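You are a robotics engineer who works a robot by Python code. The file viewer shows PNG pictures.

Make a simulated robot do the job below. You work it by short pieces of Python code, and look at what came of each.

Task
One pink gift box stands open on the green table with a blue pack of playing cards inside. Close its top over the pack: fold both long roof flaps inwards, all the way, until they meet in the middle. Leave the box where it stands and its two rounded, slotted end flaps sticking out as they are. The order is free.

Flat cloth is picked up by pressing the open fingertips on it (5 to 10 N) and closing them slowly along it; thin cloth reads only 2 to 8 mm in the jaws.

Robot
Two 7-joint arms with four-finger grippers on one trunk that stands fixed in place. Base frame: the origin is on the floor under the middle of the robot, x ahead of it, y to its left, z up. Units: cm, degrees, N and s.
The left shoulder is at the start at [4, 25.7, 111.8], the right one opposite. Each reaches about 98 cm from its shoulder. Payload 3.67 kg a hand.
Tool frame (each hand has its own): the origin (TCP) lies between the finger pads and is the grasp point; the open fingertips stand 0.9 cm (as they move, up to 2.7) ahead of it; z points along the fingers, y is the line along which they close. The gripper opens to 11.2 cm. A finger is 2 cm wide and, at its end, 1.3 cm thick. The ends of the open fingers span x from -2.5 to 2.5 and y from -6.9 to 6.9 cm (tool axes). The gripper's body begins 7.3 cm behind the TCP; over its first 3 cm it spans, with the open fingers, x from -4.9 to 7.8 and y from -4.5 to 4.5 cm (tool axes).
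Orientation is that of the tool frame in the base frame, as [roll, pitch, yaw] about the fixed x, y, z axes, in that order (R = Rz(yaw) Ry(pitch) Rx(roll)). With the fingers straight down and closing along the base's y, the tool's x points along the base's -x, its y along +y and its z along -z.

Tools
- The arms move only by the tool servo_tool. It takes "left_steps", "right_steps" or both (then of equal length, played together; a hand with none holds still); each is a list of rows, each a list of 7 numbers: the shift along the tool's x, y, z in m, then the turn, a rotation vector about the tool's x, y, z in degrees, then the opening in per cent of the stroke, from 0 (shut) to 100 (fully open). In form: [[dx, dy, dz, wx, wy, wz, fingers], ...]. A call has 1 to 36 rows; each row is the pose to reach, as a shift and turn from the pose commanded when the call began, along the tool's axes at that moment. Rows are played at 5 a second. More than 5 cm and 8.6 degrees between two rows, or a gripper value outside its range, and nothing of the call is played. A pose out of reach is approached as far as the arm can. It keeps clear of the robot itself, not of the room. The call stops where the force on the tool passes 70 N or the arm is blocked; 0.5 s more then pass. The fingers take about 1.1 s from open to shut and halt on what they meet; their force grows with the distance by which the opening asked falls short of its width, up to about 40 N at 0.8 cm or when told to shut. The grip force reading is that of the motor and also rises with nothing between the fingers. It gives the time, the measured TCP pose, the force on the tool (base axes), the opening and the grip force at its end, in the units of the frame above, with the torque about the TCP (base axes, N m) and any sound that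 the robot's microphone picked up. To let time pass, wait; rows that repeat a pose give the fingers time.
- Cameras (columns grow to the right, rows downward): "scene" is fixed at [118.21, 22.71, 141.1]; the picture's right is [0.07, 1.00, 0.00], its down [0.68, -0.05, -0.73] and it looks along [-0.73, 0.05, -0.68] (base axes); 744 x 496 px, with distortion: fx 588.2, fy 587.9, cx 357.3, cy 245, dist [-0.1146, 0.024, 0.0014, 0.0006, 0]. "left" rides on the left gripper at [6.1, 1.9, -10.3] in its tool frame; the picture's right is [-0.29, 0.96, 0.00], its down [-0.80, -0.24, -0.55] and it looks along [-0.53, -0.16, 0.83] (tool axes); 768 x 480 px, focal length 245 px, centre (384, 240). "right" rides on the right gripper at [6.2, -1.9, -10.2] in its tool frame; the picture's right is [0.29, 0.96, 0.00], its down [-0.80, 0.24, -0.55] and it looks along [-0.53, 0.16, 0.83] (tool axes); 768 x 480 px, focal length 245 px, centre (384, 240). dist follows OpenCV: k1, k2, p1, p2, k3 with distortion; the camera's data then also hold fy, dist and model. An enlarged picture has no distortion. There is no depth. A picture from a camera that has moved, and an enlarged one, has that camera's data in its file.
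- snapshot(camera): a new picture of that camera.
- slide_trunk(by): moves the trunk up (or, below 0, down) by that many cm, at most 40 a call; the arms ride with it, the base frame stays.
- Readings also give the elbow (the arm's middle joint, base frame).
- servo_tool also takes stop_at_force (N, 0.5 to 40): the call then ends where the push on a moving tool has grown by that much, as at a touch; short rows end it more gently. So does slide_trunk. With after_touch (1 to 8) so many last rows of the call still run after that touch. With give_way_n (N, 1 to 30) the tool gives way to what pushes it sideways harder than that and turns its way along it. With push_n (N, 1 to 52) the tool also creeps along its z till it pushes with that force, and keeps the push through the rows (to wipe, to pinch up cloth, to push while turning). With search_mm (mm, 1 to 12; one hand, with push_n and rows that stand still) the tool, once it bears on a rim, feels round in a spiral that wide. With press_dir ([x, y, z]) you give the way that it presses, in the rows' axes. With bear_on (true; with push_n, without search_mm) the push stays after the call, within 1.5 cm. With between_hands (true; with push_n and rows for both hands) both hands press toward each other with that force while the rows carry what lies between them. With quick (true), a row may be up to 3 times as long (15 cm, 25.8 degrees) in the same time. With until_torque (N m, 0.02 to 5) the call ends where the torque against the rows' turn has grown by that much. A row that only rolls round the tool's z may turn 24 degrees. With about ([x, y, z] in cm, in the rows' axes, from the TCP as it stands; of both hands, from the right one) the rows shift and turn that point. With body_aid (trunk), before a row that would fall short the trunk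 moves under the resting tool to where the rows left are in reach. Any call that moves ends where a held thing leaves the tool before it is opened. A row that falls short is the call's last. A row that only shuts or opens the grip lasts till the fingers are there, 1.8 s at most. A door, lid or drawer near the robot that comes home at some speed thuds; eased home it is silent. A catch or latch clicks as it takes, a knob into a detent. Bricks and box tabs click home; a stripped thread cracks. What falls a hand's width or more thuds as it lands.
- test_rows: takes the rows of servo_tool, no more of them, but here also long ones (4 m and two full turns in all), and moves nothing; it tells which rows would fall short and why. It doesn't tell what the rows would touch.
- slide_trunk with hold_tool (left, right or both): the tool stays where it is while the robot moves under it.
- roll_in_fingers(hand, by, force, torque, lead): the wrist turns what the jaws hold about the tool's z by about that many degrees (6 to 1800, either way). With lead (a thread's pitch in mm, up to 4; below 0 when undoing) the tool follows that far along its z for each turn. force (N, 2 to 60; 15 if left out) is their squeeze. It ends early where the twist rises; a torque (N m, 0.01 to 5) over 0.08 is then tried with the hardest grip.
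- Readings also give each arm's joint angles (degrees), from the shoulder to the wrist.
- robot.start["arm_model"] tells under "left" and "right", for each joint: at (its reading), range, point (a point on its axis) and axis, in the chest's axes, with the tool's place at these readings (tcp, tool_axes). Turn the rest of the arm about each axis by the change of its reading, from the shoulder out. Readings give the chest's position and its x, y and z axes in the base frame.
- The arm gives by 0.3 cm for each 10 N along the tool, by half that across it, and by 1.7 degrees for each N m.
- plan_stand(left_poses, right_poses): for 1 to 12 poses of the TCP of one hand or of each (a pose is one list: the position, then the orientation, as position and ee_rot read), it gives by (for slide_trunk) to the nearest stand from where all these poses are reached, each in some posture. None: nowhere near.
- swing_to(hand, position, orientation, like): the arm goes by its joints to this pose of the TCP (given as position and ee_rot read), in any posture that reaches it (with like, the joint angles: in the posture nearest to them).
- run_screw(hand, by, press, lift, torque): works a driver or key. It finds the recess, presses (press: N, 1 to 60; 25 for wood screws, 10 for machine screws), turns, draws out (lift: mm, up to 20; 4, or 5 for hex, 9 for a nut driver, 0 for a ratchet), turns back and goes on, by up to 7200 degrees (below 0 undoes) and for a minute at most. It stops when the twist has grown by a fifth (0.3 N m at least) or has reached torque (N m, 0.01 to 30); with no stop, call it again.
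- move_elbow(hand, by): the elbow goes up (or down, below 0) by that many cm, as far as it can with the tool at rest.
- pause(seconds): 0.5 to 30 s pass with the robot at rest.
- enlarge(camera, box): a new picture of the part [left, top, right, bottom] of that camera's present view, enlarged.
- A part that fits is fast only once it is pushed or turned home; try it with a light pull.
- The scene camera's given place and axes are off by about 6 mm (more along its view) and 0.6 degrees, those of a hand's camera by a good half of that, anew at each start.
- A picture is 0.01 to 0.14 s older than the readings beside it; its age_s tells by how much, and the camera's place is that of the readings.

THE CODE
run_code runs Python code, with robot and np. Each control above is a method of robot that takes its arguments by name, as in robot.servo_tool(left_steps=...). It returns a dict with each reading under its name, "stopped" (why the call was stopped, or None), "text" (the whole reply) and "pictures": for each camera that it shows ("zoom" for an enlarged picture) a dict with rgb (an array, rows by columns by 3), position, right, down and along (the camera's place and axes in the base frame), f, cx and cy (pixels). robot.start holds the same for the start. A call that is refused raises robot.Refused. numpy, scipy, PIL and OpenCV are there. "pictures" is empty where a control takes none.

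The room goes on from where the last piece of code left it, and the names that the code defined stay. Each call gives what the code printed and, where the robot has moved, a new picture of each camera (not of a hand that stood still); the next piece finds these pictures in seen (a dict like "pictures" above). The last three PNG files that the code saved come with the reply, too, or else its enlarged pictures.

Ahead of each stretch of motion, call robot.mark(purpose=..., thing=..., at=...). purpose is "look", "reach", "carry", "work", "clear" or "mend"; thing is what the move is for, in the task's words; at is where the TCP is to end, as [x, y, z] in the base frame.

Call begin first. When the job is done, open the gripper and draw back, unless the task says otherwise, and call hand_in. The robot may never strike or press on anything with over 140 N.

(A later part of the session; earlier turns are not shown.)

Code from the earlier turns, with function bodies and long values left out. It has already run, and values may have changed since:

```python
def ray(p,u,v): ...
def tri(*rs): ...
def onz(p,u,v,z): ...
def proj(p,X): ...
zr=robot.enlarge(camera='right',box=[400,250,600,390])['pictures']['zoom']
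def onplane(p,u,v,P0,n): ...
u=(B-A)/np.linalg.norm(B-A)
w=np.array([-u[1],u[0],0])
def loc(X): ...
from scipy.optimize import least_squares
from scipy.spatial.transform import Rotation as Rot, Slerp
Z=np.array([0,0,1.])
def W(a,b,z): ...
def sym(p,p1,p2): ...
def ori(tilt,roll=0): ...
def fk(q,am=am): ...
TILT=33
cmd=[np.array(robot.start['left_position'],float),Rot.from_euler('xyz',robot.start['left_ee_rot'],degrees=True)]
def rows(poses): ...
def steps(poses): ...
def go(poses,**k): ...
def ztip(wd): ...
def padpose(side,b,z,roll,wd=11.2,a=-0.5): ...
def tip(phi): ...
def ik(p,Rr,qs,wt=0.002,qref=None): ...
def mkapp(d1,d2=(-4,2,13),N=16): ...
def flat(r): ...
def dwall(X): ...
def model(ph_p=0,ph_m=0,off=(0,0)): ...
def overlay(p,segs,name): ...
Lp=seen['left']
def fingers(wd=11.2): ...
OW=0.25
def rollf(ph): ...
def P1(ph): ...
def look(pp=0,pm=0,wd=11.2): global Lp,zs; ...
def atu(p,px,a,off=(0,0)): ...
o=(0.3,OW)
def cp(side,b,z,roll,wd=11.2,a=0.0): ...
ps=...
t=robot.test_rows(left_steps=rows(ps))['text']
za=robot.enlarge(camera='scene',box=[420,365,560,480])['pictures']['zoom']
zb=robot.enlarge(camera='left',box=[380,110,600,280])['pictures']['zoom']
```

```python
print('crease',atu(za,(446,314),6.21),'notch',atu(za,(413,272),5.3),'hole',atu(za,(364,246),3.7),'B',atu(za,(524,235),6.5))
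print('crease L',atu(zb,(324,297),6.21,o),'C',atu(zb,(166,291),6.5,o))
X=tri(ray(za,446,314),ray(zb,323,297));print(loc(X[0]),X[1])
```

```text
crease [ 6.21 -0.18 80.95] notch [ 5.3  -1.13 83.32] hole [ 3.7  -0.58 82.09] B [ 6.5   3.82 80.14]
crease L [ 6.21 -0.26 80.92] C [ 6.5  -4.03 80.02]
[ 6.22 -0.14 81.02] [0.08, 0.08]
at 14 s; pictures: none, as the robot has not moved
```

```python
print(loc(cmd[0]+cmd[1].apply([1,-5.6,-.6])))
def P2(ph):
    b,z=tip(ph)
    return padpose(-1,-b+OW,z-0.1,np.interp(ph,[0,25,56],[2,7,7]),wd=np.interp(ph,[0,16,56],[11.2,11.2,7.0]),a=0.2)
ps=[padpose(-1,-10.2,84.3,-5,a=.4),padpose(-1,-9.8,84.0,-2,a=.3),padpose(-1,-9.3,83.9,1,a=.2)]+[P2(ph) for ph in (4,10,16,22,28,34,40,46,52,56)]
for p,Rr,g in ps:
    wd=g*.112;print(loc(p+Rr.apply([2.5,wd/2,ztip(wd)])),loc(p+Rr.apply([2.5,-wd/2,ztip(wd)])),loc(p+Rr.apply([7.8,4.5,-7.3])),round(g))
t=robot.test_rows(left_steps=rows(ps))['text'];print(t);assert 'every row' in t
robot.mark(purpose='work',thing='right long roof flap of the gift box',at=[float(x) for x in cp(-1,0,81.3,0,wd=0)[0]])
r=go(ps)
look(93,56)
```

```text
[  0.44 -10.15  84.61]
[-4.000e-02  7.800e-01  8.126e+01] [-4.000e-02 -1.038e+01  8.223e+01] [-8.950e+00  3.000e-02  8.533e+01] 100
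[-0.14  1.32 81.54] [-0.14 -9.87 81.93] [-9.05  0.36 85.56] 100
[-0.24  1.93 82.02] [-0.24 -9.26 81.83] [-9.15  0.77 85.99] 100
[-0.24  2.63 82.79] [-0.24 -8.55 82.24] [-9.15  1.34 86.72] 100
[-0.24  3.15 83.52] [-0.24 -8.02 82.74] [-9.15  1.78 87.42] 100
[-0.24  3.72 84.2 ] [-0.24 -7.44 83.19] [-9.15  2.26 88.08] 100
[-0.24  3.69 84.76] [-0.24 -6.81 83.58] [-9.35  2.43 88.94] 94
[-0.24  3.69 85.12] [-0.24 -6.17 83.91] [-9.52  2.67 89.58] 89
[-0.24  3.72 85.3 ] [-0.24 -5.52 84.16] [-9.65  2.98 90.  ] 83
[-0.24  3.76 85.41] [-0.24 -4.85 84.35] [-9.77  3.32 90.33] 78
[-0.24  3.83 85.45] [-0.24 -4.16 84.47] [-9.86  3.68 90.55] 72
[-0.24  3.9  85.41] [-0.24 -3.47 84.51] [-9.94  4.05 90.68] 66
[-0.24  3.95 85.35] [-0.24 -3.   84.5 ] [-9.99  4.3  90.71] 62
every row is in reach
clock: 17.4
left_position: [82.52, 37.88, 88.28]
left_ee_rot: [172.0, 32.7, -139.8]
left_force: [0.1, 0.5, -0.1]
left_torque: [-0.03, -0.05, 0.03]
left_gripper_width: 7.01
left_grasp_force: 0.1
left_joint angles: [75.2, 25.5, -64.0, 48.9, 34.7, -85.8, 61.8]
left_elbow: [36.34, 38.19, 104.88]
right_position: [50.57, 3.54, 103.51]
right_ee_rot: [-179.9, -0.1, 180.0]
right_force: [0.2, 0.8, -0.9]
right_torque: [0.01, -0.02, -0.01]
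right_gripper_width: 11.19
right_grasp_force: 0.0
right_joint angles: [91.1, 16.9, -72.3, 93.7, -87.9, 108.0, -102.8]
right_elbow: [38.77, -32.86, 113.73]
left joints allow a turn about the tool's z of: [240.0, -120.0]
trunk travel left (down, up): [-23.8, 27.6]
chest position: [0.59, 0.04, 111.82]
chest axes: [[1.0, 0.0, -0.0058], [0.0, 1.0, -0.001], [0.0058, 0.001, 1.0]]
aim [82.5 38.  88.3] [ 171.7   32.7 -139.6]
at 17 s; pictures: scene, left, o1.png, o2.png
```

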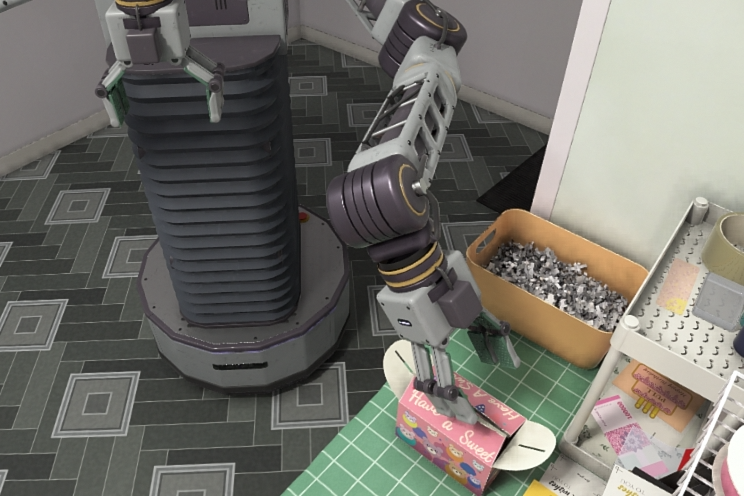

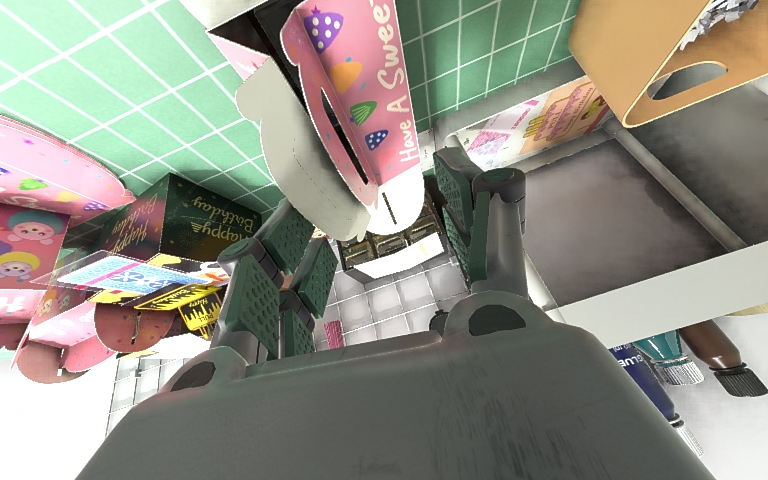

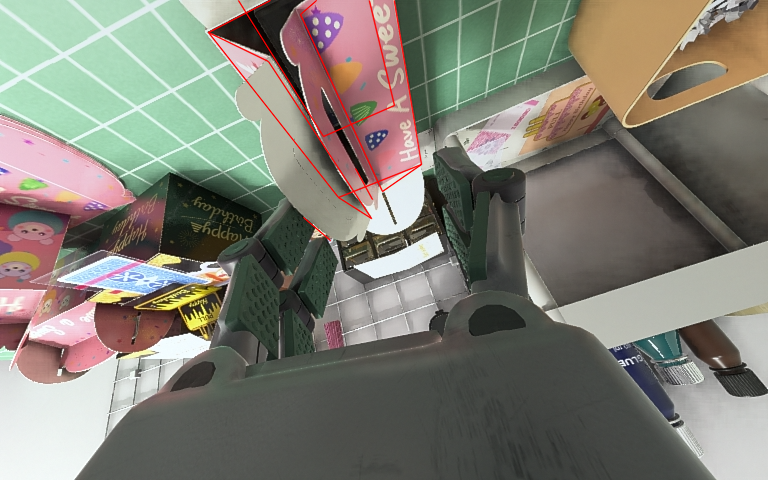

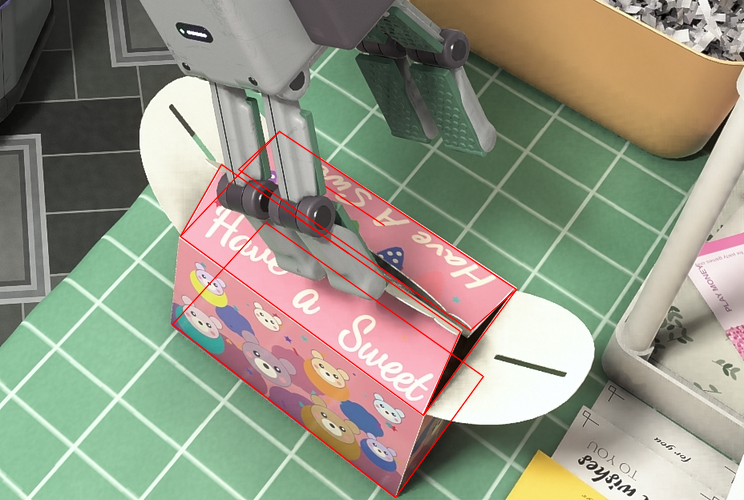

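```python
za=robot.enlarge(camera='scene',box=[420,335,560,475])['pictures']['zoom']
zb=robot.enlarge(camera='left',box=[170,0,570,290])['pictures']['zoom']
overlay(za,fingers(7.0),'o1.png');overlay(zb,fingers(7.0),'o2.png')
zc=robot.enlarge(camera='scene',box=[445,395,569,478])['pictures']['zoom'];overlay(zc,[],'o3.png')
```

```text
at 17 s; pictures: o1.png, o2.png, o3.png
```

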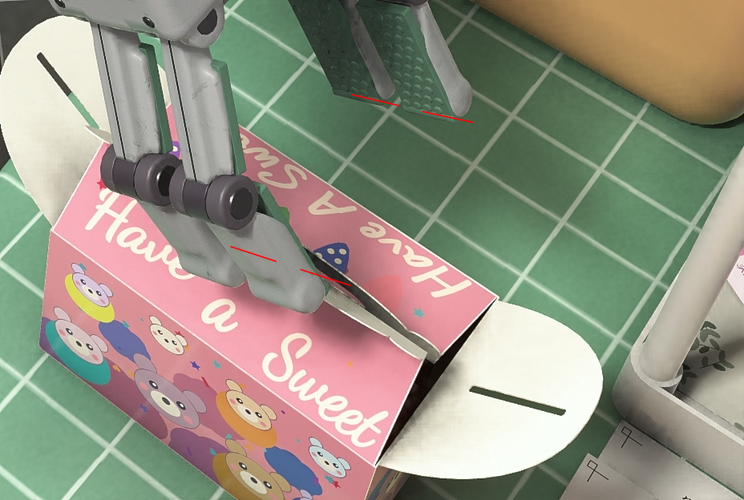

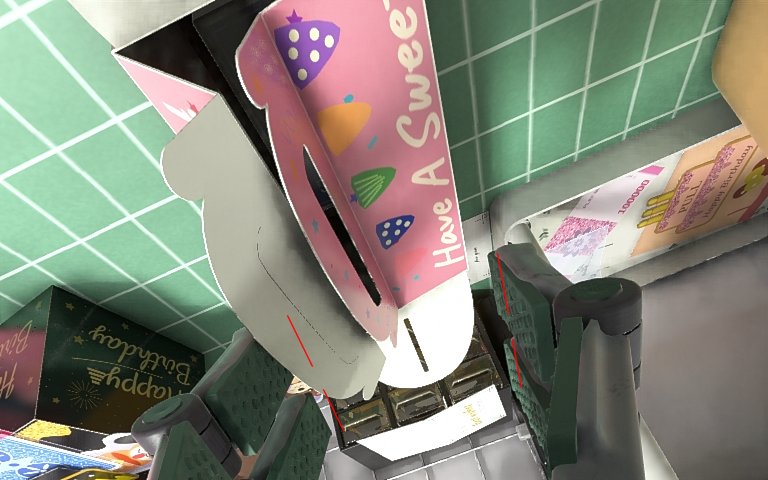

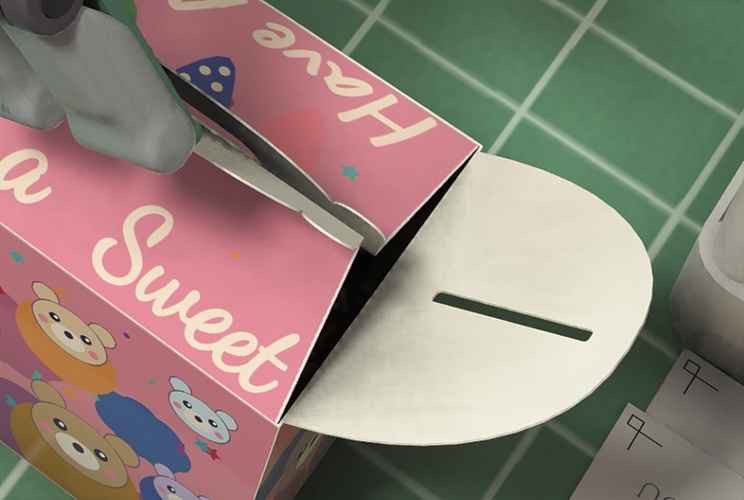

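```python
print('cr1',atu(zc,(375,254),6.21),atu(zb,(400,308),6.21,o),'notch1',atu(zc,(334,203),5.3),atu(zb,(268,108),-5.3,o))
print('cr2',atu(zc,(360,248),6.21),atu(za,(106,143),-6.21),atu(zb,(218,92),-6.21,o),'notch2',atu(zb,(203,200),-5.3,o))
print('D',atu(za,(51,230),-6.5),atu(zb,(113,51),-6.5,o),'C',atu(zc,(280,424),6.5),'B',atu(zc,(481,147),6.5),atu(zb,(467,268),6.5,o))
X=tri(ray(za,51,230),ray(zb,113,51));print('D',loc(X[0]),X[1])
X=tri(ray(zc,481,147),ray(zb,467,268));print('B',loc(X[0]),X[1])
X=tri(ray(za,334,94),ray(zb,492,254));print('tip',loc(X[0]),X[1],cmd[1].inv().apply(X[0]-cmd[0]),ztip(7))
```

```text
cr1 [ 6.21 -0.21 81.08] [ 6.210e+00 -8.000e-02  8.073e+01] notch1 [ 5.3  -0.75 82.67] [-5.3  -0.78 82.65]
cr2 [ 6.21 -1.42 82.97] [-6.21 -1.5  82.77] [-6.21 -1.49 83.13] notch2 [-5.3  -2.69 84.83]
D [-6.5  -3.96 79.98] [-6.5  -4.   79.79] C [ 6.5  -3.87 80.01] B [ 6.5   3.76 80.27] [ 6.5   3.85 79.73]
D [-6.38 -3.81 79.9 ] [0.18, 0.18]
B [ 6.46  4.01 79.96] [0.04, 0.04]
tip [-0.64  3.58 85.54] [0.13, 0.13] [2.71071351 3.16334779 2.01883545] 2.430992957740753
at 17 s; pictures: none, as the robot has not moved
```

```python
def ztip(wd):
    Lk=5.02;y=wd/2-1.75
    return 2.7-Lk+np.sqrt(Lk**2-y*y)
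ps=[cp(-1,b,z,ro,wd=wd) for b,z,ro,wd in [(-2.5,84.45,6.5,6.1),(-1.95,84.15,5.5,5.1),(-1.45,83.7,4.5,4.1),(-1.05,83.2,3.5,3.1),(-0.8,82.6,2,2.3),(-0.7,82.1,1,1.7),(-0.7,81.65,0,1.3),(-0.7,81.3,0,1.3),(-0.7,81.05,0,1.3),(-0.7,80.9,0,1.3)]]
r=go(ps,stop_at_force=6)
look(97,97)
zc=robot.enlarge(camera='scene',box=[445,395,569,478])['pictures']['zoom'];overlay(zc,[],'o3.png')
```

```text
clock: 20.4
left_position: [82.41, 38.12, 84.85]
left_ee_rot: [179.8, 33.1, -135.2]
left_force: [0.4, -0.1, 2.6]
left_torque: [-0.07, -0.01, 0.05]
left_gripper_width: 1.39
left_grasp_force: 0.3
left_joint angles: [70.1, 28.9, -61.4, 53.8, 34.8, -79.8, 66.1]
left_elbow: [34.82, 40.15, 102.38]
right_position: [50.55, 3.55, 103.51]
right_ee_rot: [-179.9, -0.1, 180.0]
right_force: [-0.2, 0.3, 0.0]
right_torque: [0.0, 0.0, 0.03]
right_gripper_width: 11.19
right_grasp_force: 0.1
right_joint angles: [91.1, 16.8, -72.3, 93.6, -87.9, 107.9, -102.8]
right_elbow: [38.77, -32.86, 113.73]
left joints allow a turn about the tool's z of: [240.0, -130.0]
trunk travel left (down, up): [-23.9, 27.5]
chest position: [0.55, 0.05, 111.82]
chest axes: [[1.0, 0.0, -0.0054], [0.0, 1.0, -0.0011], [0.0054, 0.0011, 1.0]]
stopped in row 10 (left hand): the force on the tool changed by as much as was asked; the commanded pose now lies on the row's line, as far along as the tool got
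aim [82.51 38.22 84.42] [-180.    33.  -135.1]
at 20 s; pictures: scene, left, o1.png, o2.png, o3.png
```

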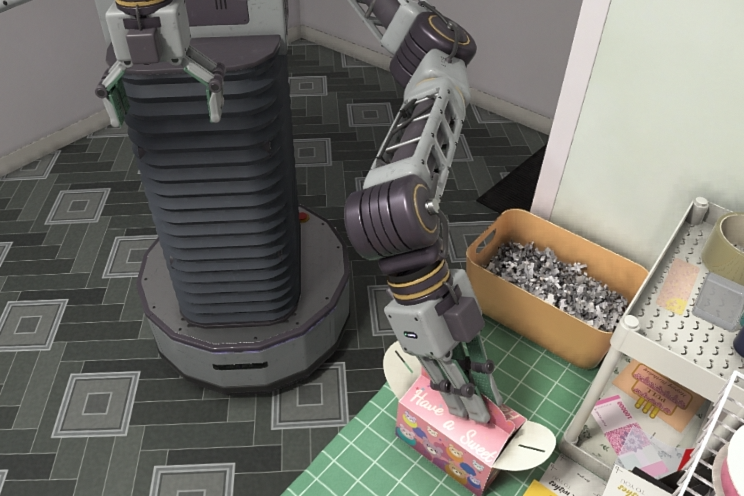

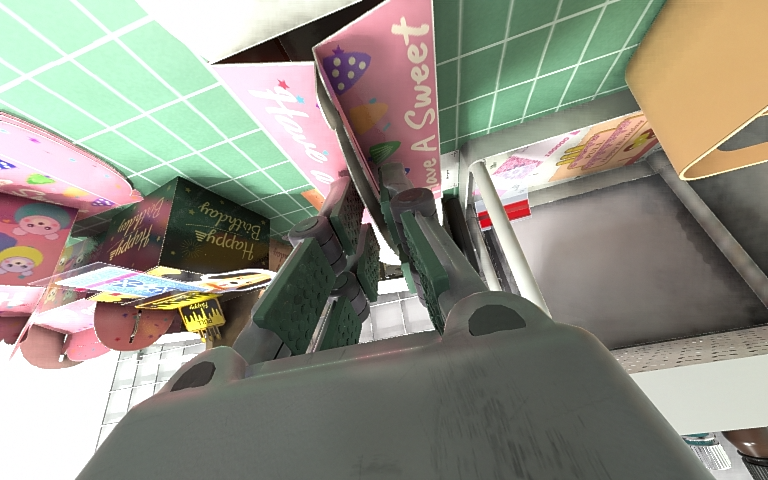

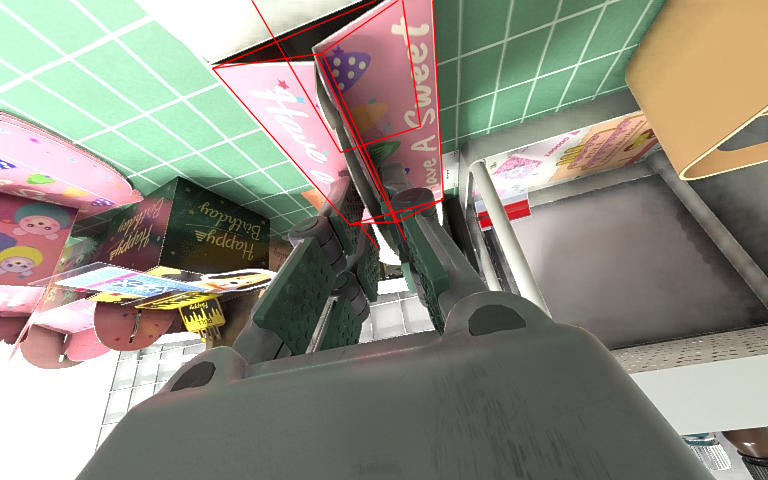

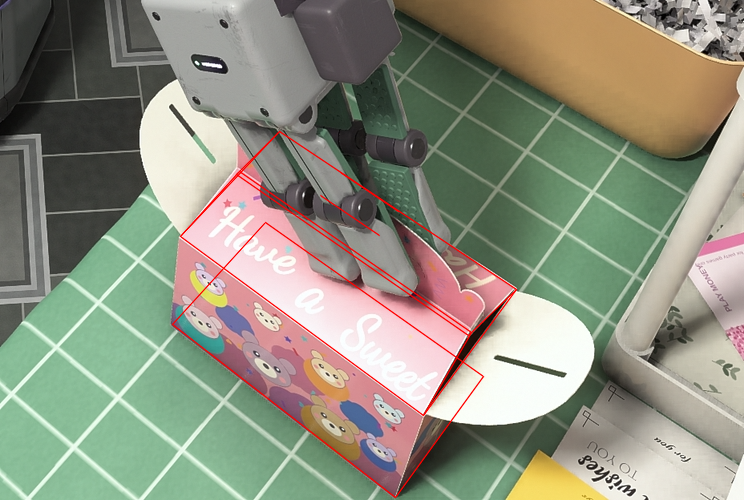

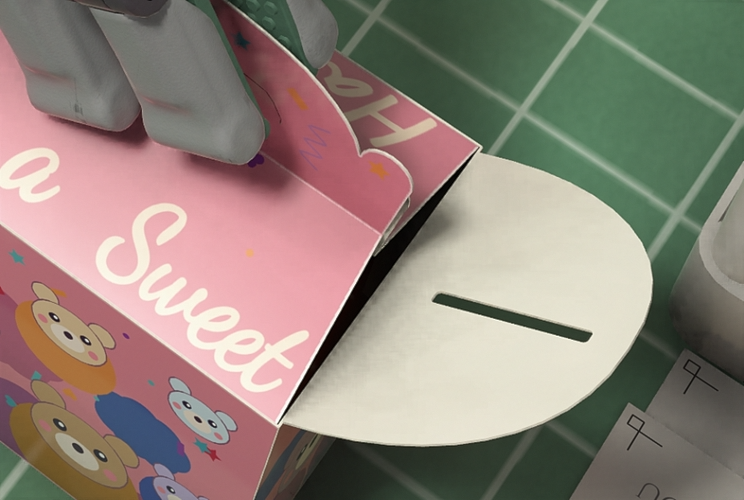

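```python
zb=robot.enlarge(camera='left',box=[190,0,450,165])['pictures']['zoom']
zb2=robot.enlarge(camera='left',box=[270,120,490,290])['pictures']['zoom']
print('cr1',atu(zc,(375,255),6.21),'cr2',atu(zc,(382,236),6.21),'notch2',atu(zc,(361,155),5.3))
print(atu(Lp,(313,48),-6.21,o),atu(Lp,(315,62),-6.21,o))
print(loc(cmd[0]+cmd[1].apply([2.5,-.7,2.55])))
```

```text
cr1 [ 6.21 -0.19 81.  ] cr2 [ 6.21 -0.17 81.71] notch2 [ 5.30e+00 -2.00e-02  8.35e+01]
[-6.21 -0.21 80.57] [-6.21 -0.18 81.36]
[-0.15 -0.48 81.35]
at 20 s; pictures: 099_zoom.png, 100_zoom.png
```

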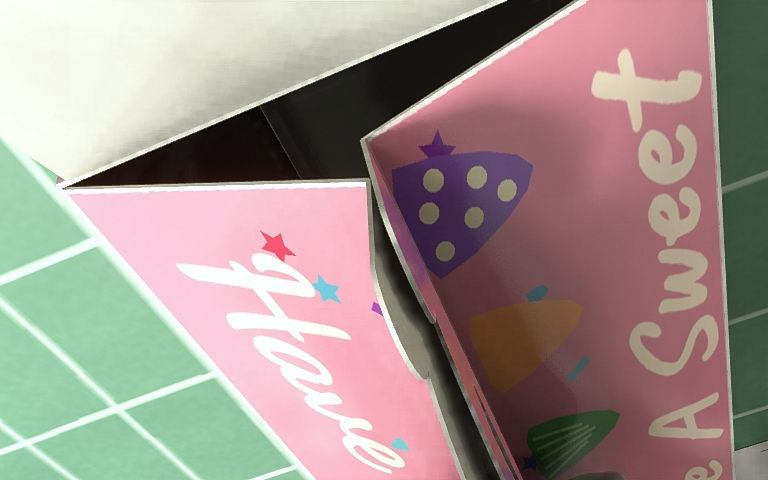

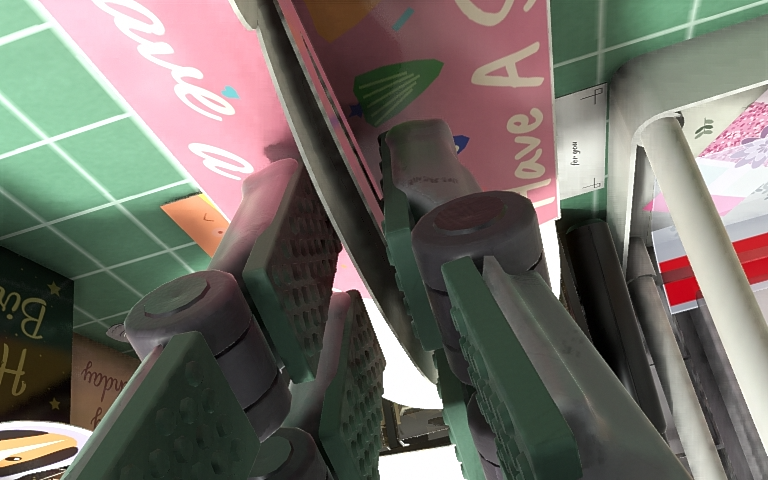

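```python
def mid(z,wd,b=-0.08,a=0.0):
    Rr=ori(TILT,0);c=np.array([2.5,0,ztip(wd)])
    return (W(a,b+OW,z)-Rr.apply(c),Rr,float(wd/11.2*100))
robot.mark(purpose='mend',thing='both long roof flaps of the gift box',at=[float(x) for x in mid(83.7,0.05)[0]])
ps=[mid(81.9,1.39,a=-.15),mid(82.6,1.39,a=-.15),mid(83.0,1.39,a=-.15),mid(83.0,0.05,a=-.15),mid(83.0,0.05,a=-.15)]
r=go(ps)
def look2():
    global zb,zb2,zc
    zb=robot.enlarge(camera='left',box=[190,0,450,165])['pictures']['zoom']
    zb2=robot.enlarge(camera='left',box=[270,100,490,270])['pictures']['zoom']
    zc=robot.enlarge(camera='scene',box=[445,395,569,478])['pictures']['zoom']
look2()
```

```text
clock: 22.1
left_position: [82.5, 38.2, 86.21]
left_ee_rot: [179.6, 32.8, -135.2]
left_force: [0.5, 0.1, 0.7]
left_torque: [0.01, -0.02, 0.02]
left_gripper_width: 0.17
left_grasp_force: 40.4
left_joint angles: [71.1, 28.9, -60.9, 53.9, 35.1, -81.1, 65.4]
left_elbow: [35.03, 40.23, 102.9]
right_position: [50.56, 3.56, 103.52]
right_ee_rot: [-179.9, -0.1, -179.9]
right_force: [0.6, -0.2, 0.0]
right_torque: [0.02, 0.0, 0.01]
right_gripper_width: 11.19
right_grasp_force: 0.1
right_joint angles: [91.1, 16.9, -72.3, 93.7, -87.9, 107.9, -102.8]
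right_elbow: [38.77, -32.86, 113.73]
left joints allow a turn about the tool's z of: [240.0, -130.0]
trunk travel left (down, up): [-23.9, 27.5]
chest position: [0.57, 0.06, 111.82]
chest axes: [[1.0, 0.0001, -0.0056], [-0.0001, 1.0, -0.0012], [0.0056, 0.0012, 1.0]]
aim [82.5  38.16 86.37] [-180.    33.  -135.1]
at 22 s; pictures: scene, left, 102_zoom.png, 103_zoom.png, 104_zoom.png
```

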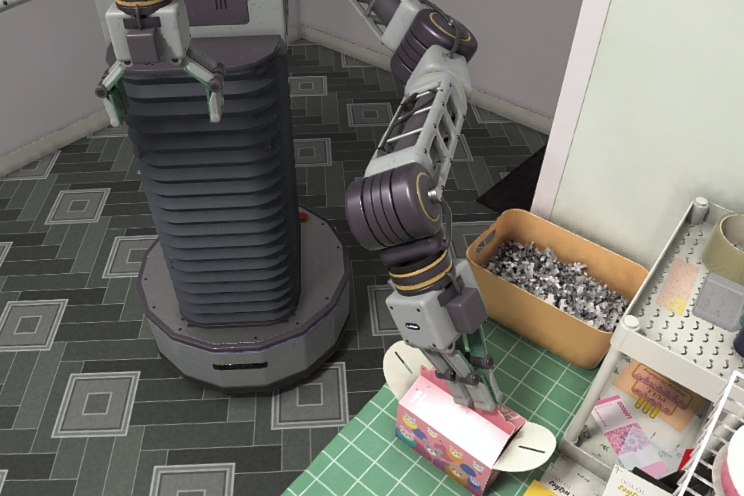

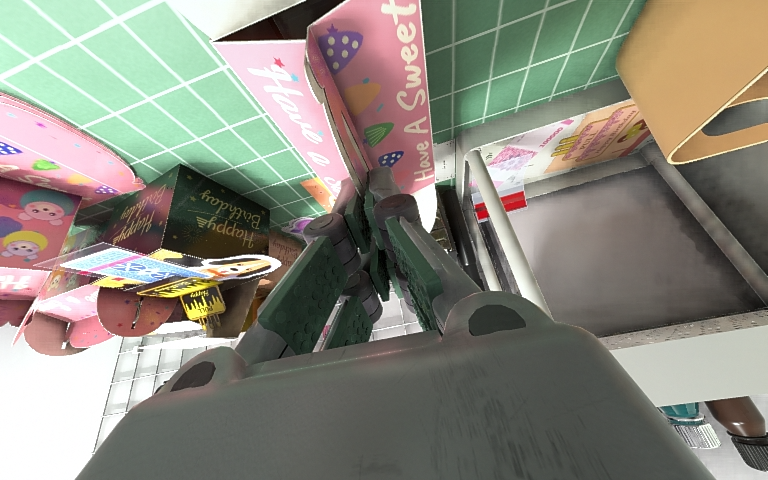

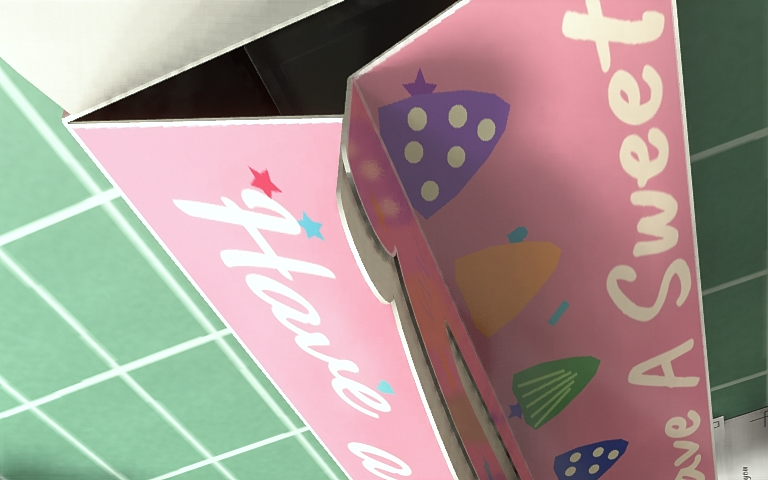

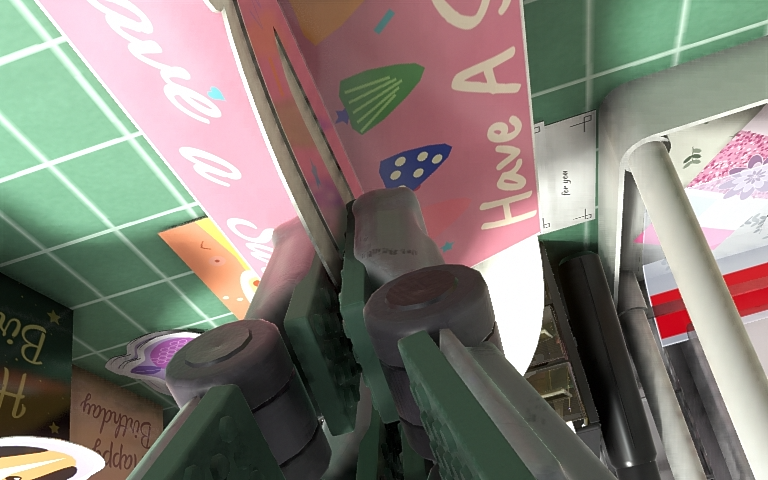

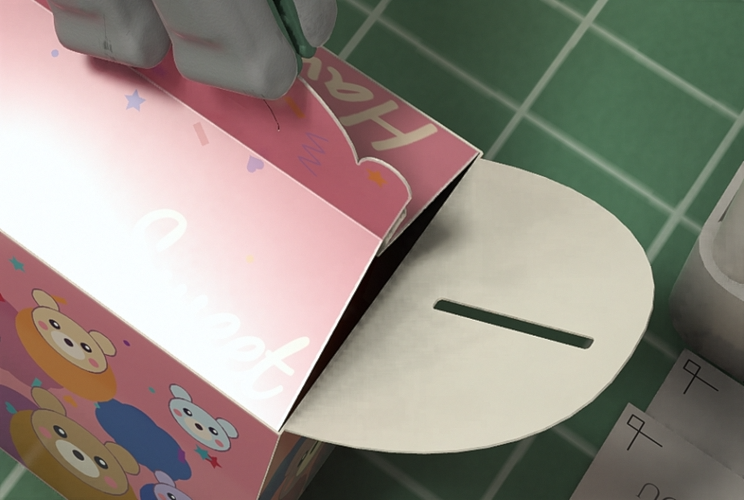

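```python
print('before',atu(zb,(68,122),-6.5,o),atu(zb,(352,76),-6.21,o),atu(zb,(343,118),-6.21,o))
r=go([mid(83.2,0.05,a=-.15),mid(83.45,0.05,a=-.15)])
look2()
```

```text
before [-6.5  -3.83 80.51] [-6.21 -0.15 81.43] [-6.21 -0.29 82.19]
clock: 23.3
left_position: [82.59, 38.3, 86.66]
left_ee_rot: [179.7, 32.8, -135.2]
left_force: [0.2, -0.4, -1.3]
left_torque: [0.01, 0.01, 0.0]
left_gripper_width: 0.17
left_grasp_force: 40.1
left_joint angles: [71.4, 28.9, -60.7, 53.9, 35.1, -81.3, 65.2]
left_elbow: [35.12, 40.37, 103.04]
right_position: [50.57, 3.54, 103.51]
right_ee_rot: [-179.9, -0.1, 180.0]
right_force: [0.4, -0.2, -0.3]
right_torque: [-0.03, -0.01, 0.02]
right_gripper_width: 11.19
right_grasp_force: 0.2
right_joint angles: [91.1, 16.9, -72.3, 93.7, -87.9, 108.0, -102.8]
right_elbow: [38.77, -32.86, 113.73]
left joints allow a turn about the tool's z of: [240.0, -130.0]
trunk travel left (down, up): [-23.9, 27.5]
chest position: [0.59, 0.06, 111.82]
chest axes: [[1.0, 0.0, -0.0059], [0.0, 1.0, -0.0012], [0.0059, 0.0012, 1.0]]
aim [82.5  38.16 86.82] [-180.    33.  -135.1]
at 23 s; pictures: scene, left, 107_zoom.png, 108_zoom.png, 109_zoom.png
```

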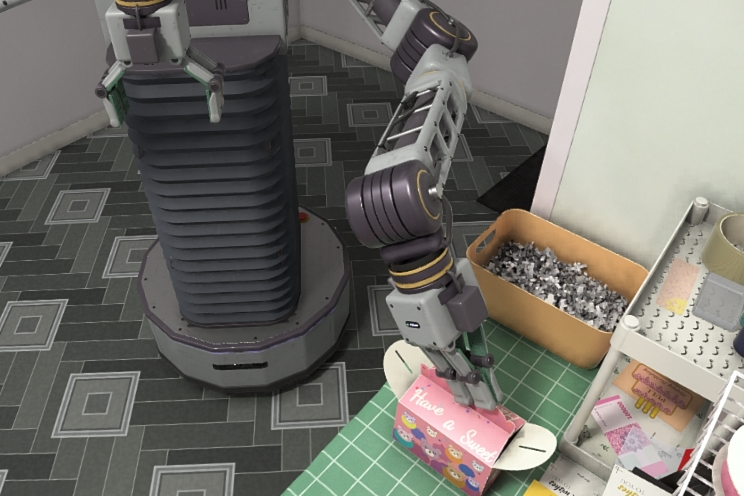

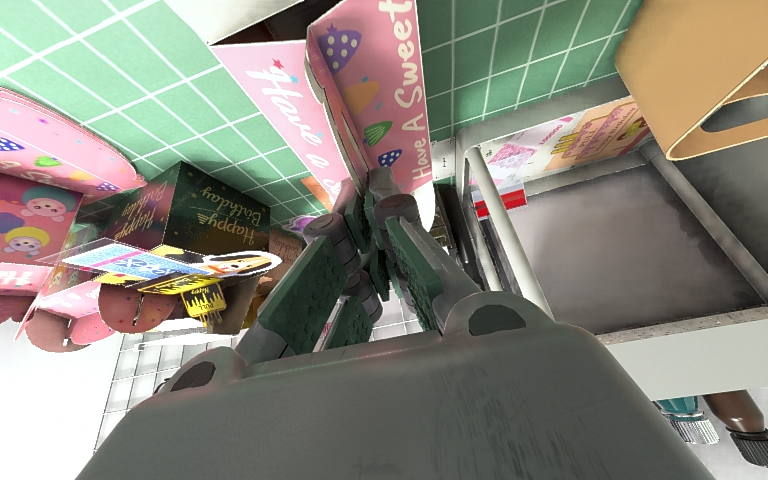

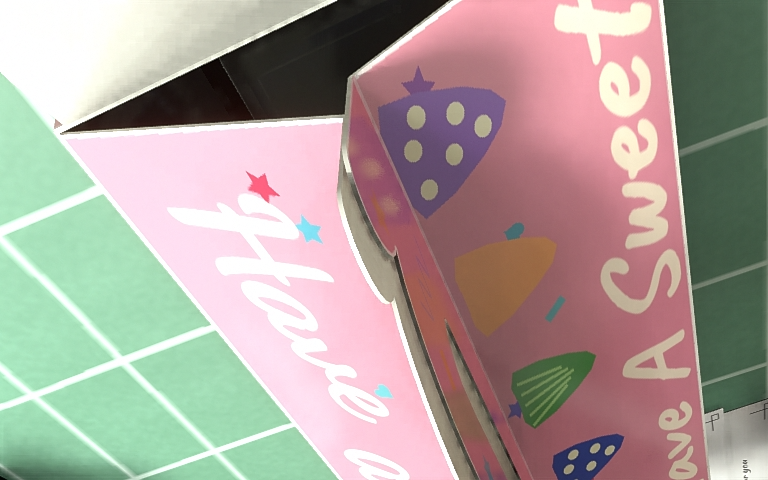

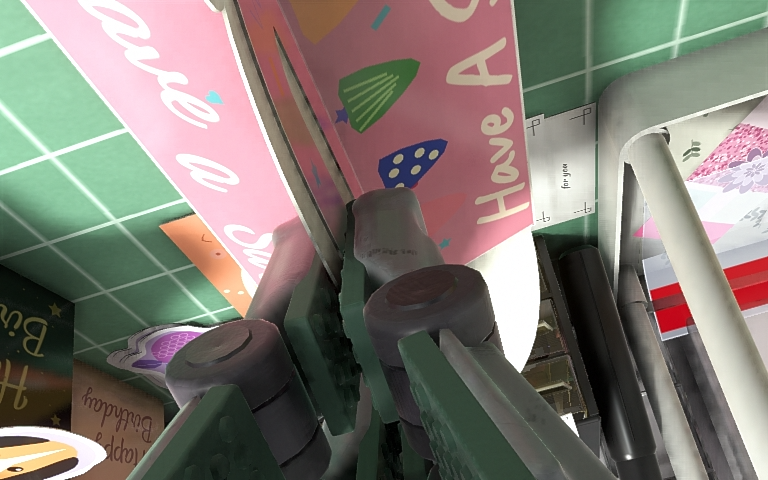

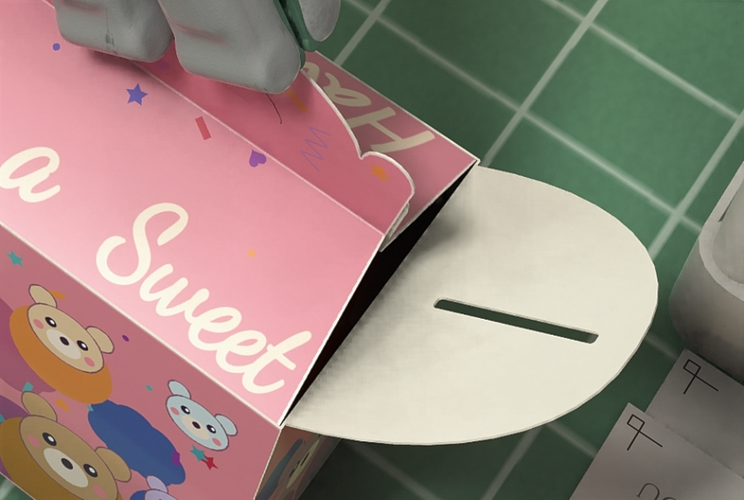

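```python
zd=robot.enlarge(camera='scene',box=[375,345,565,496])['pictures']['zoom']
overlay(zd,model(97,97),'o1.png');overlay(zd,[],'o2.png')
print(robot.pause(seconds=0.5)['left_force'] if 0 else '')
```

```text
at 23 s; pictures: o1.png, o2.png
```

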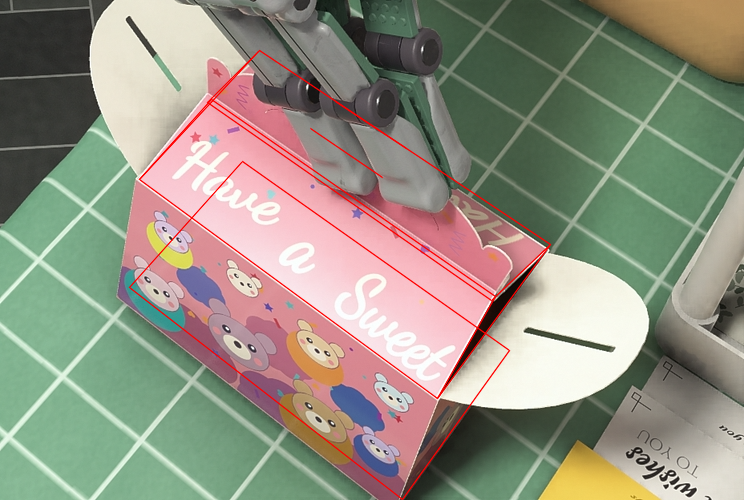

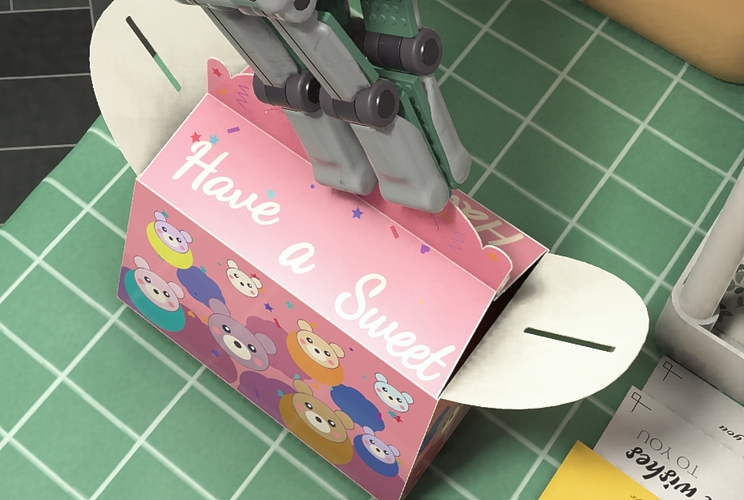

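```python
BP={'D':(-6.5,-3.93,80),'C':(6.5,-3.91,80),'B':(6.48,3.91,80),'Db':(-6.5,-3.97,72),'Cb':(6.45,-3.85,72),'s1':(-10.32,0,82.75),'s2':(-7.58,0,80.63),'s3':(7.54,0,80.72),'s4':(10.33,0,82.79)}
def fitbox(p,obs,RL=4.14):
    def pts(x):
        d=dict(BP)
        for e,n in((-1,'n'),(1,'f')):
            d['c1'+n]=(e*6.21,3.9-RL*np.sin(np.radians(x[6])),80+RL*np.cos(np.radians(x[6])))
            d['c2'+n]=(e*6.21,-3.9+RL*np.sin(np.radians(x[7])),80+RL*np.cos(np.radians(x[7])))
        Rr=Rot.from_rotvec(x[3:6],degrees=True)
        return {k:Rr.apply(np.array(v)-[0,0,72])+[0,0,72]+x[:3] for k,v in d.items()}
    def f(x):
        d=pts(x);return np.r_[np.concatenate([proj(p,W(*d[k]))[0]-v for k,v in obs.items()]),1e-3*(x[6:]-70)]
    s=least_squares(f,[0,0,0,0,0,0,75,66]);print('shift u,w,z',s.x[:3].round(2),'rot',s.x[3:6].round(1),'roofs',s.x[6:].round(1),'rms',np.sqrt(np.mean(s.fun**2)).round(2));return pts(s.x)
d=fitbox(zd,{'D':(136,180),'C':(439,399),'B':(548,252),'Db':(118,297),'s1':(128,17),'s2':(180,91),'s3':(525,330),'s4':(615,349),'c2n':(208,92),'c2f':(496,292),'c1f':(496,301)})
print({k:v.round(2) for k,v in d.items()})
```

```text
shift u,w,z [ 0.04 -0.77  0.12] rot [-3.9  0.3  0.3] roofs [72.9 60.6] rms 0.64
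{'D': array([-6.39, -4.17, 80.41]), 'C': array([ 6.61, -4.09, 80.33]), 'B': array([ 6.55,  3.71, 79.8 ]), 'Db': array([-6.44, -4.76, 72.43]), 'Cb': array([ 6.51, -4.58, 72.35]), 's1': array([-1.021e+01, -8.000e-02,  8.291e+01]), 's2': array([-7.48, -0.21, 80.78]), 's3': array([ 7.64, -0.14, 80.78]), 's4': array([1.044e+01, 2.000e-02, 8.282e+01]), 'c1n': array([-6.11, -0.22, 81.36]), 'c2n': array([-6.11, -0.4 , 82.19]), 'c1f': array([ 6.31, -0.17, 81.28]), 'c2f': array([ 6.31, -0.35, 82.11])}
at 23 s; pictures: none, as the robot has not moved
```

```python
piv=W(0,-0.25+OW,81.7);b0,R0h=cmd[0].copy(),cmd[1]
def rolled(al,g):
    Q=Rot.from_rotvec(np.radians(al)*u);return (piv+Q.apply(b0-piv),Q*R0h,g)
g0=0.05/11.2*100
r=go([rolled(a,g0) for a in (1.5,3.5,5.5,7)])
zd=robot.enlarge(camera='scene',box=[375,345,565,496])['pictures']['zoom']
zb=robot.enlarge(camera='left',box=[190,0,450,165])['pictures']['zoom']
overlay(zd,model(97,97),'o1.png');overlay(zd,[],'o2.png');overlay(zb,[],'o3.png')
```

```text
clock: 24.6
left_position: [83.0, 37.92, 86.78]
left_ee_rot: [171.7, 32.5, -139.8]
left_force: [-0.4, 0.1, -0.5]
left_torque: [0.02, -0.02, -0.03]
left_gripper_width: 0.17
left_grasp_force: 40.2
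left_joint angles: [74.6, 23.4, -63.2, 45.1, 33.4, -83.8, 61.0]
left_elbow: [36.64, 37.02, 104.31]
right_position: [50.57, 3.54, 103.51]
right_ee_rot: [-179.9, -0.1, 180.0]
right_force: [-0.1, 0.3, -0.1]
right_torque: [-0.02, 0.02, -0.04]
right_gripper_width: 11.19
right_grasp_force: 0.1
right_joint angles: [91.1, 16.9, -72.3, 93.7, -87.9, 108.0, -102.7]
right_elbow: [38.77, -32.86, 113.73]
left joints allow a turn about the tool's z of: [240.0, -120.0]
trunk travel left (down, up): [-23.9, 27.5]
chest position: [0.61, 0.04, 111.82]
chest axes: [[1.0, 0.0001, -0.006], [-0.0001, 1.0, -0.001], [0.006, 0.001, 1.0]]
aim [82.94 37.72 86.8 ] [ 171.7   32.7 -139.6]
at 25 s; pictures: scene, left, o1.png, o2.png, o3.png
```

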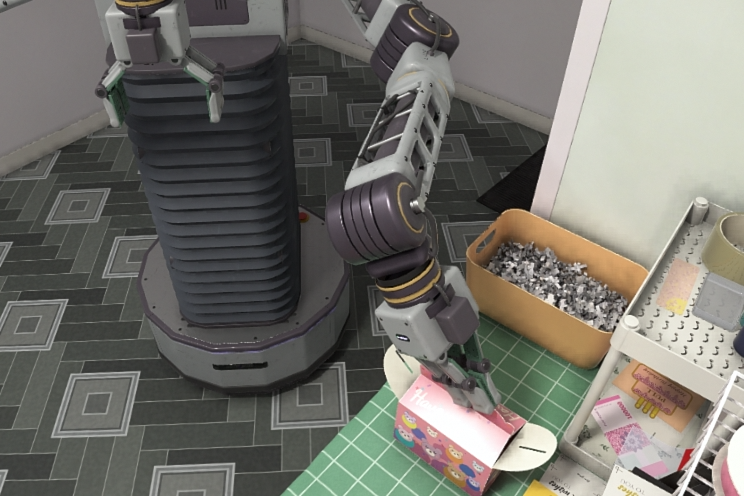

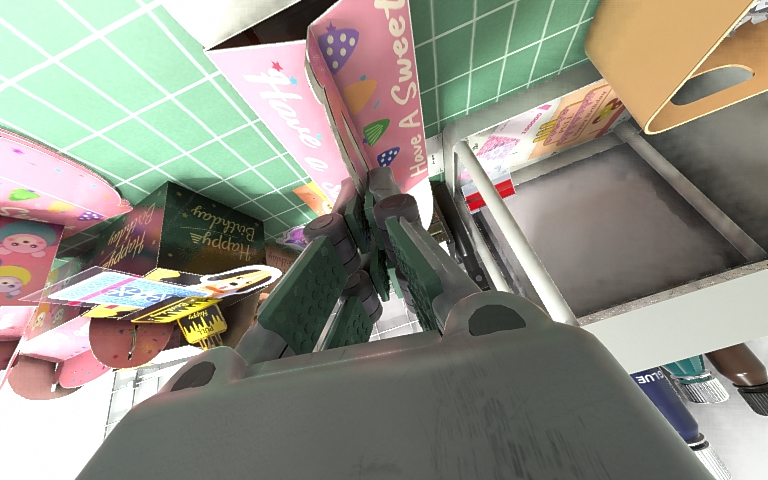

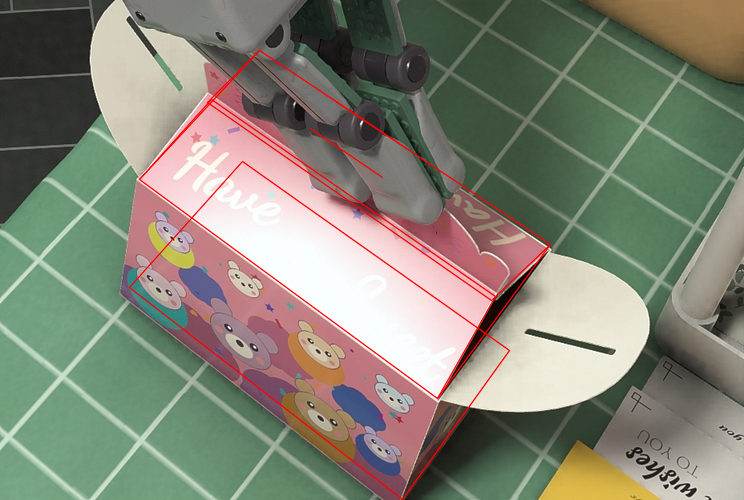

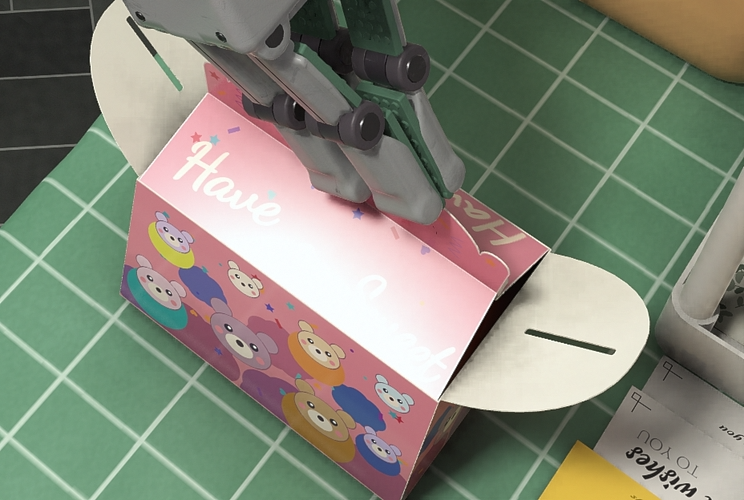

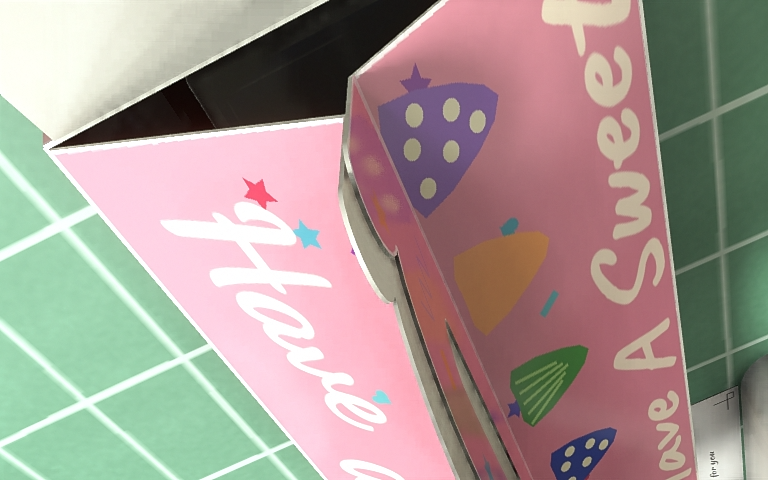

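```python
d=fitbox(zd,{'D':(138,179),'C':(439,401),'B':(551,251),'Db':(121,294),'s1':(129,17),'s2':(182,90),'s3':(526,331),'s4':(616,352),'c2n':(208,92),'c2f':(496,293),'c1f':(497,300)})
sh=-0.3*w-0.08*Z
def shf(P_,s): return (P_[0]+s,P_[1],P_[2])
ps=[shf(rolled(8,g0),sh*.5),shf(rolled(9,g0),sh),shf(rolled(9,14),sh),shf(rolled(5,16),sh-0.2*Z),mid(82.8,1.8,b=-0.45,a=-.1)]
r=go(ps)
def look3():
    global zd,zb
    zd=robot.enlarge(camera='scene',box=[375,345,565,496])['pictures']['zoom']
    zb=robot.enlarge(camera='left',box=[190,0,450,165])['pictures']['zoom']
look3()
```

```text
shift u,w,z [ 0.08 -0.59  0.19] rot [-2.6  0.4 -0. ] roofs [71.7 59.2] rms 0.62
clock: 26.7
left_position: [82.55, 38.03, 86.21]
left_ee_rot: [-179.7, 33.0, -135.0]
left_force: [-0.9, -0.1, 0.0]
left_torque: [0.02, -0.03, 0.0]
left_gripper_width: 1.88
left_grasp_force: 0.1
left_joint angles: [70.8, 28.5, -60.2, 53.7, 34.6, -80.9, 65.4]
left_elbow: [35.09, 39.92, 102.8]
right_position: [50.55, 3.56, 103.51]
right_ee_rot: [-179.9, -0.1, 180.0]
right_force: [-0.2, -0.2, 0.6]
right_torque: [0.01, 0.01, 0.02]
right_gripper_width: 11.19
right_grasp_force: 0.0
right_joint angles: [91.1, 16.9, -72.3, 93.7, -87.9, 107.9, -102.8]
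right_elbow: [38.77, -32.86, 113.73]
left joints allow a turn about the tool's z of: [240.0, -130.0]
trunk travel left (down, up): [-23.9, 27.5]
chest position: [0.57, 0.06, 111.82]
chest axes: [[1.0, 0.0, -0.0056], [-0.0001, 1.0, -0.0012], [0.0056, 0.0012, 1.0]]
aim [82.71 37.84 86.37] [-180.    33.  -135.1]
at 27 s; pictures: scene, left, 117_zoom.png, 118_zoom.png
```

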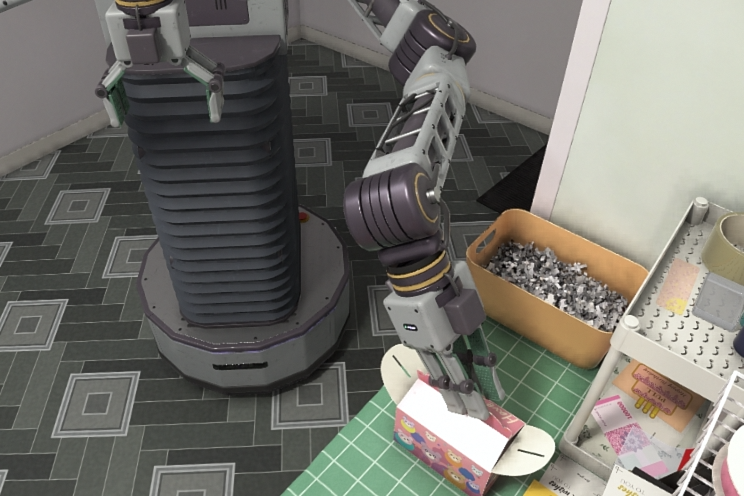

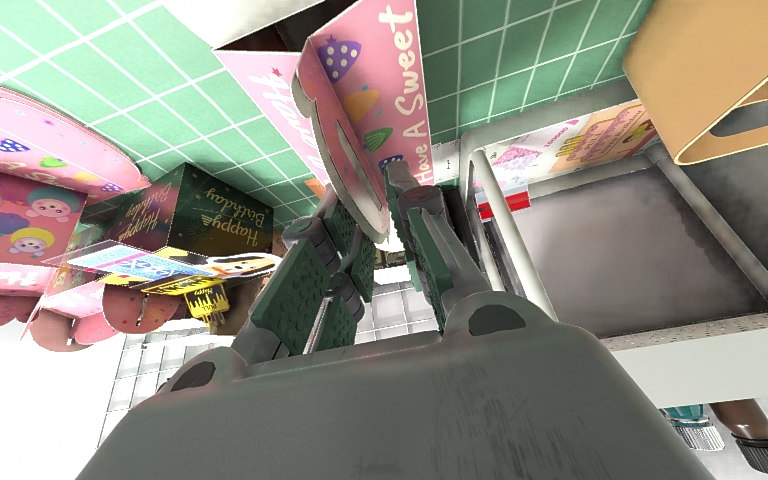

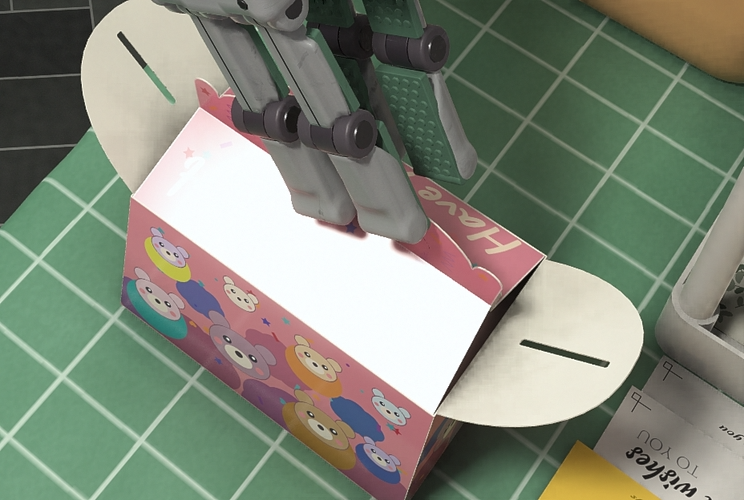

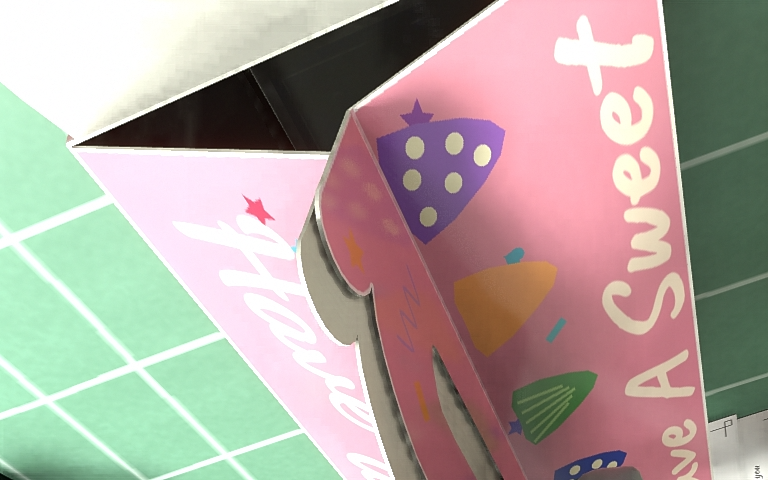

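```python
d=fitbox(zd,{'D':(131,196),'C':(434,417),'B':(546,257),'Db':(122,304),'s1':(119,33),'s2':(174,103),'s3':(521,342),'s4':(609,365),'c2n':(200,107),'c2f':(490,306)})
for n,a,b in[('D',(131,196),(71,145)),('c2n',(200,107),(328,155))]:
    X=tri(ray(zd,*a),ray(zb,*b));print(n,loc(X[0]),X[1])
for ou in (0.0,0.15,0.3):
    oo=(ou,OW);print(ou,'D',atu(zb,(71,145),-6.5,oo),'c1',atu(zb,(353,108),-6.21,oo),'c2',atu(zb,(328,155),-6.21,oo),'n1',atu(zb,(371,291),-5.3,oo),'n2',atu(zb,(356,343),-5.3,oo))
print(loc(np.array(r['left_position'])+Rot.from_euler('xyz',r['left_ee_rot'],degrees=True).apply([2.5,0,2.6]))-[0,OW,0])
```

```text
shift u,w,z [ 0.18 -0.59 -0.05] rot [0.3 0.1 0.6] roofs [70.  60.6] rms 0.55
D [-6.09 -4.53 79.97] [0.23, 0.23]
c2n [-5.84 -0.89 82.05] [0.19, 0.19]
0.0 D [-6.5  -3.78 81.6 ] c1 [-6.21 -0.42 82.51] c2 [-6.21 -0.72 83.16] n1 [-5.3  -0.77 84.02] n2 [-5.3  -0.97 84.74]
0.15 D [-6.5  -4.   81.19] c1 [-6.21 -0.49 82.16] c2 [-6.21 -0.81 82.84] n1 [-5.3  -0.84 83.79] n2 [-5.3  -1.05 84.53]
0.3 D [-6.5  -4.22 80.78] c1 [-6.21 -0.57 81.82] c2 [-6.21 -0.89 82.52] n1 [-5.3  -0.91 83.56] n2 [-5.3  -1.13 84.32]
[-0.09 -0.22 82.67]
at 27 s; pictures: none, as the robot has not moved
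```

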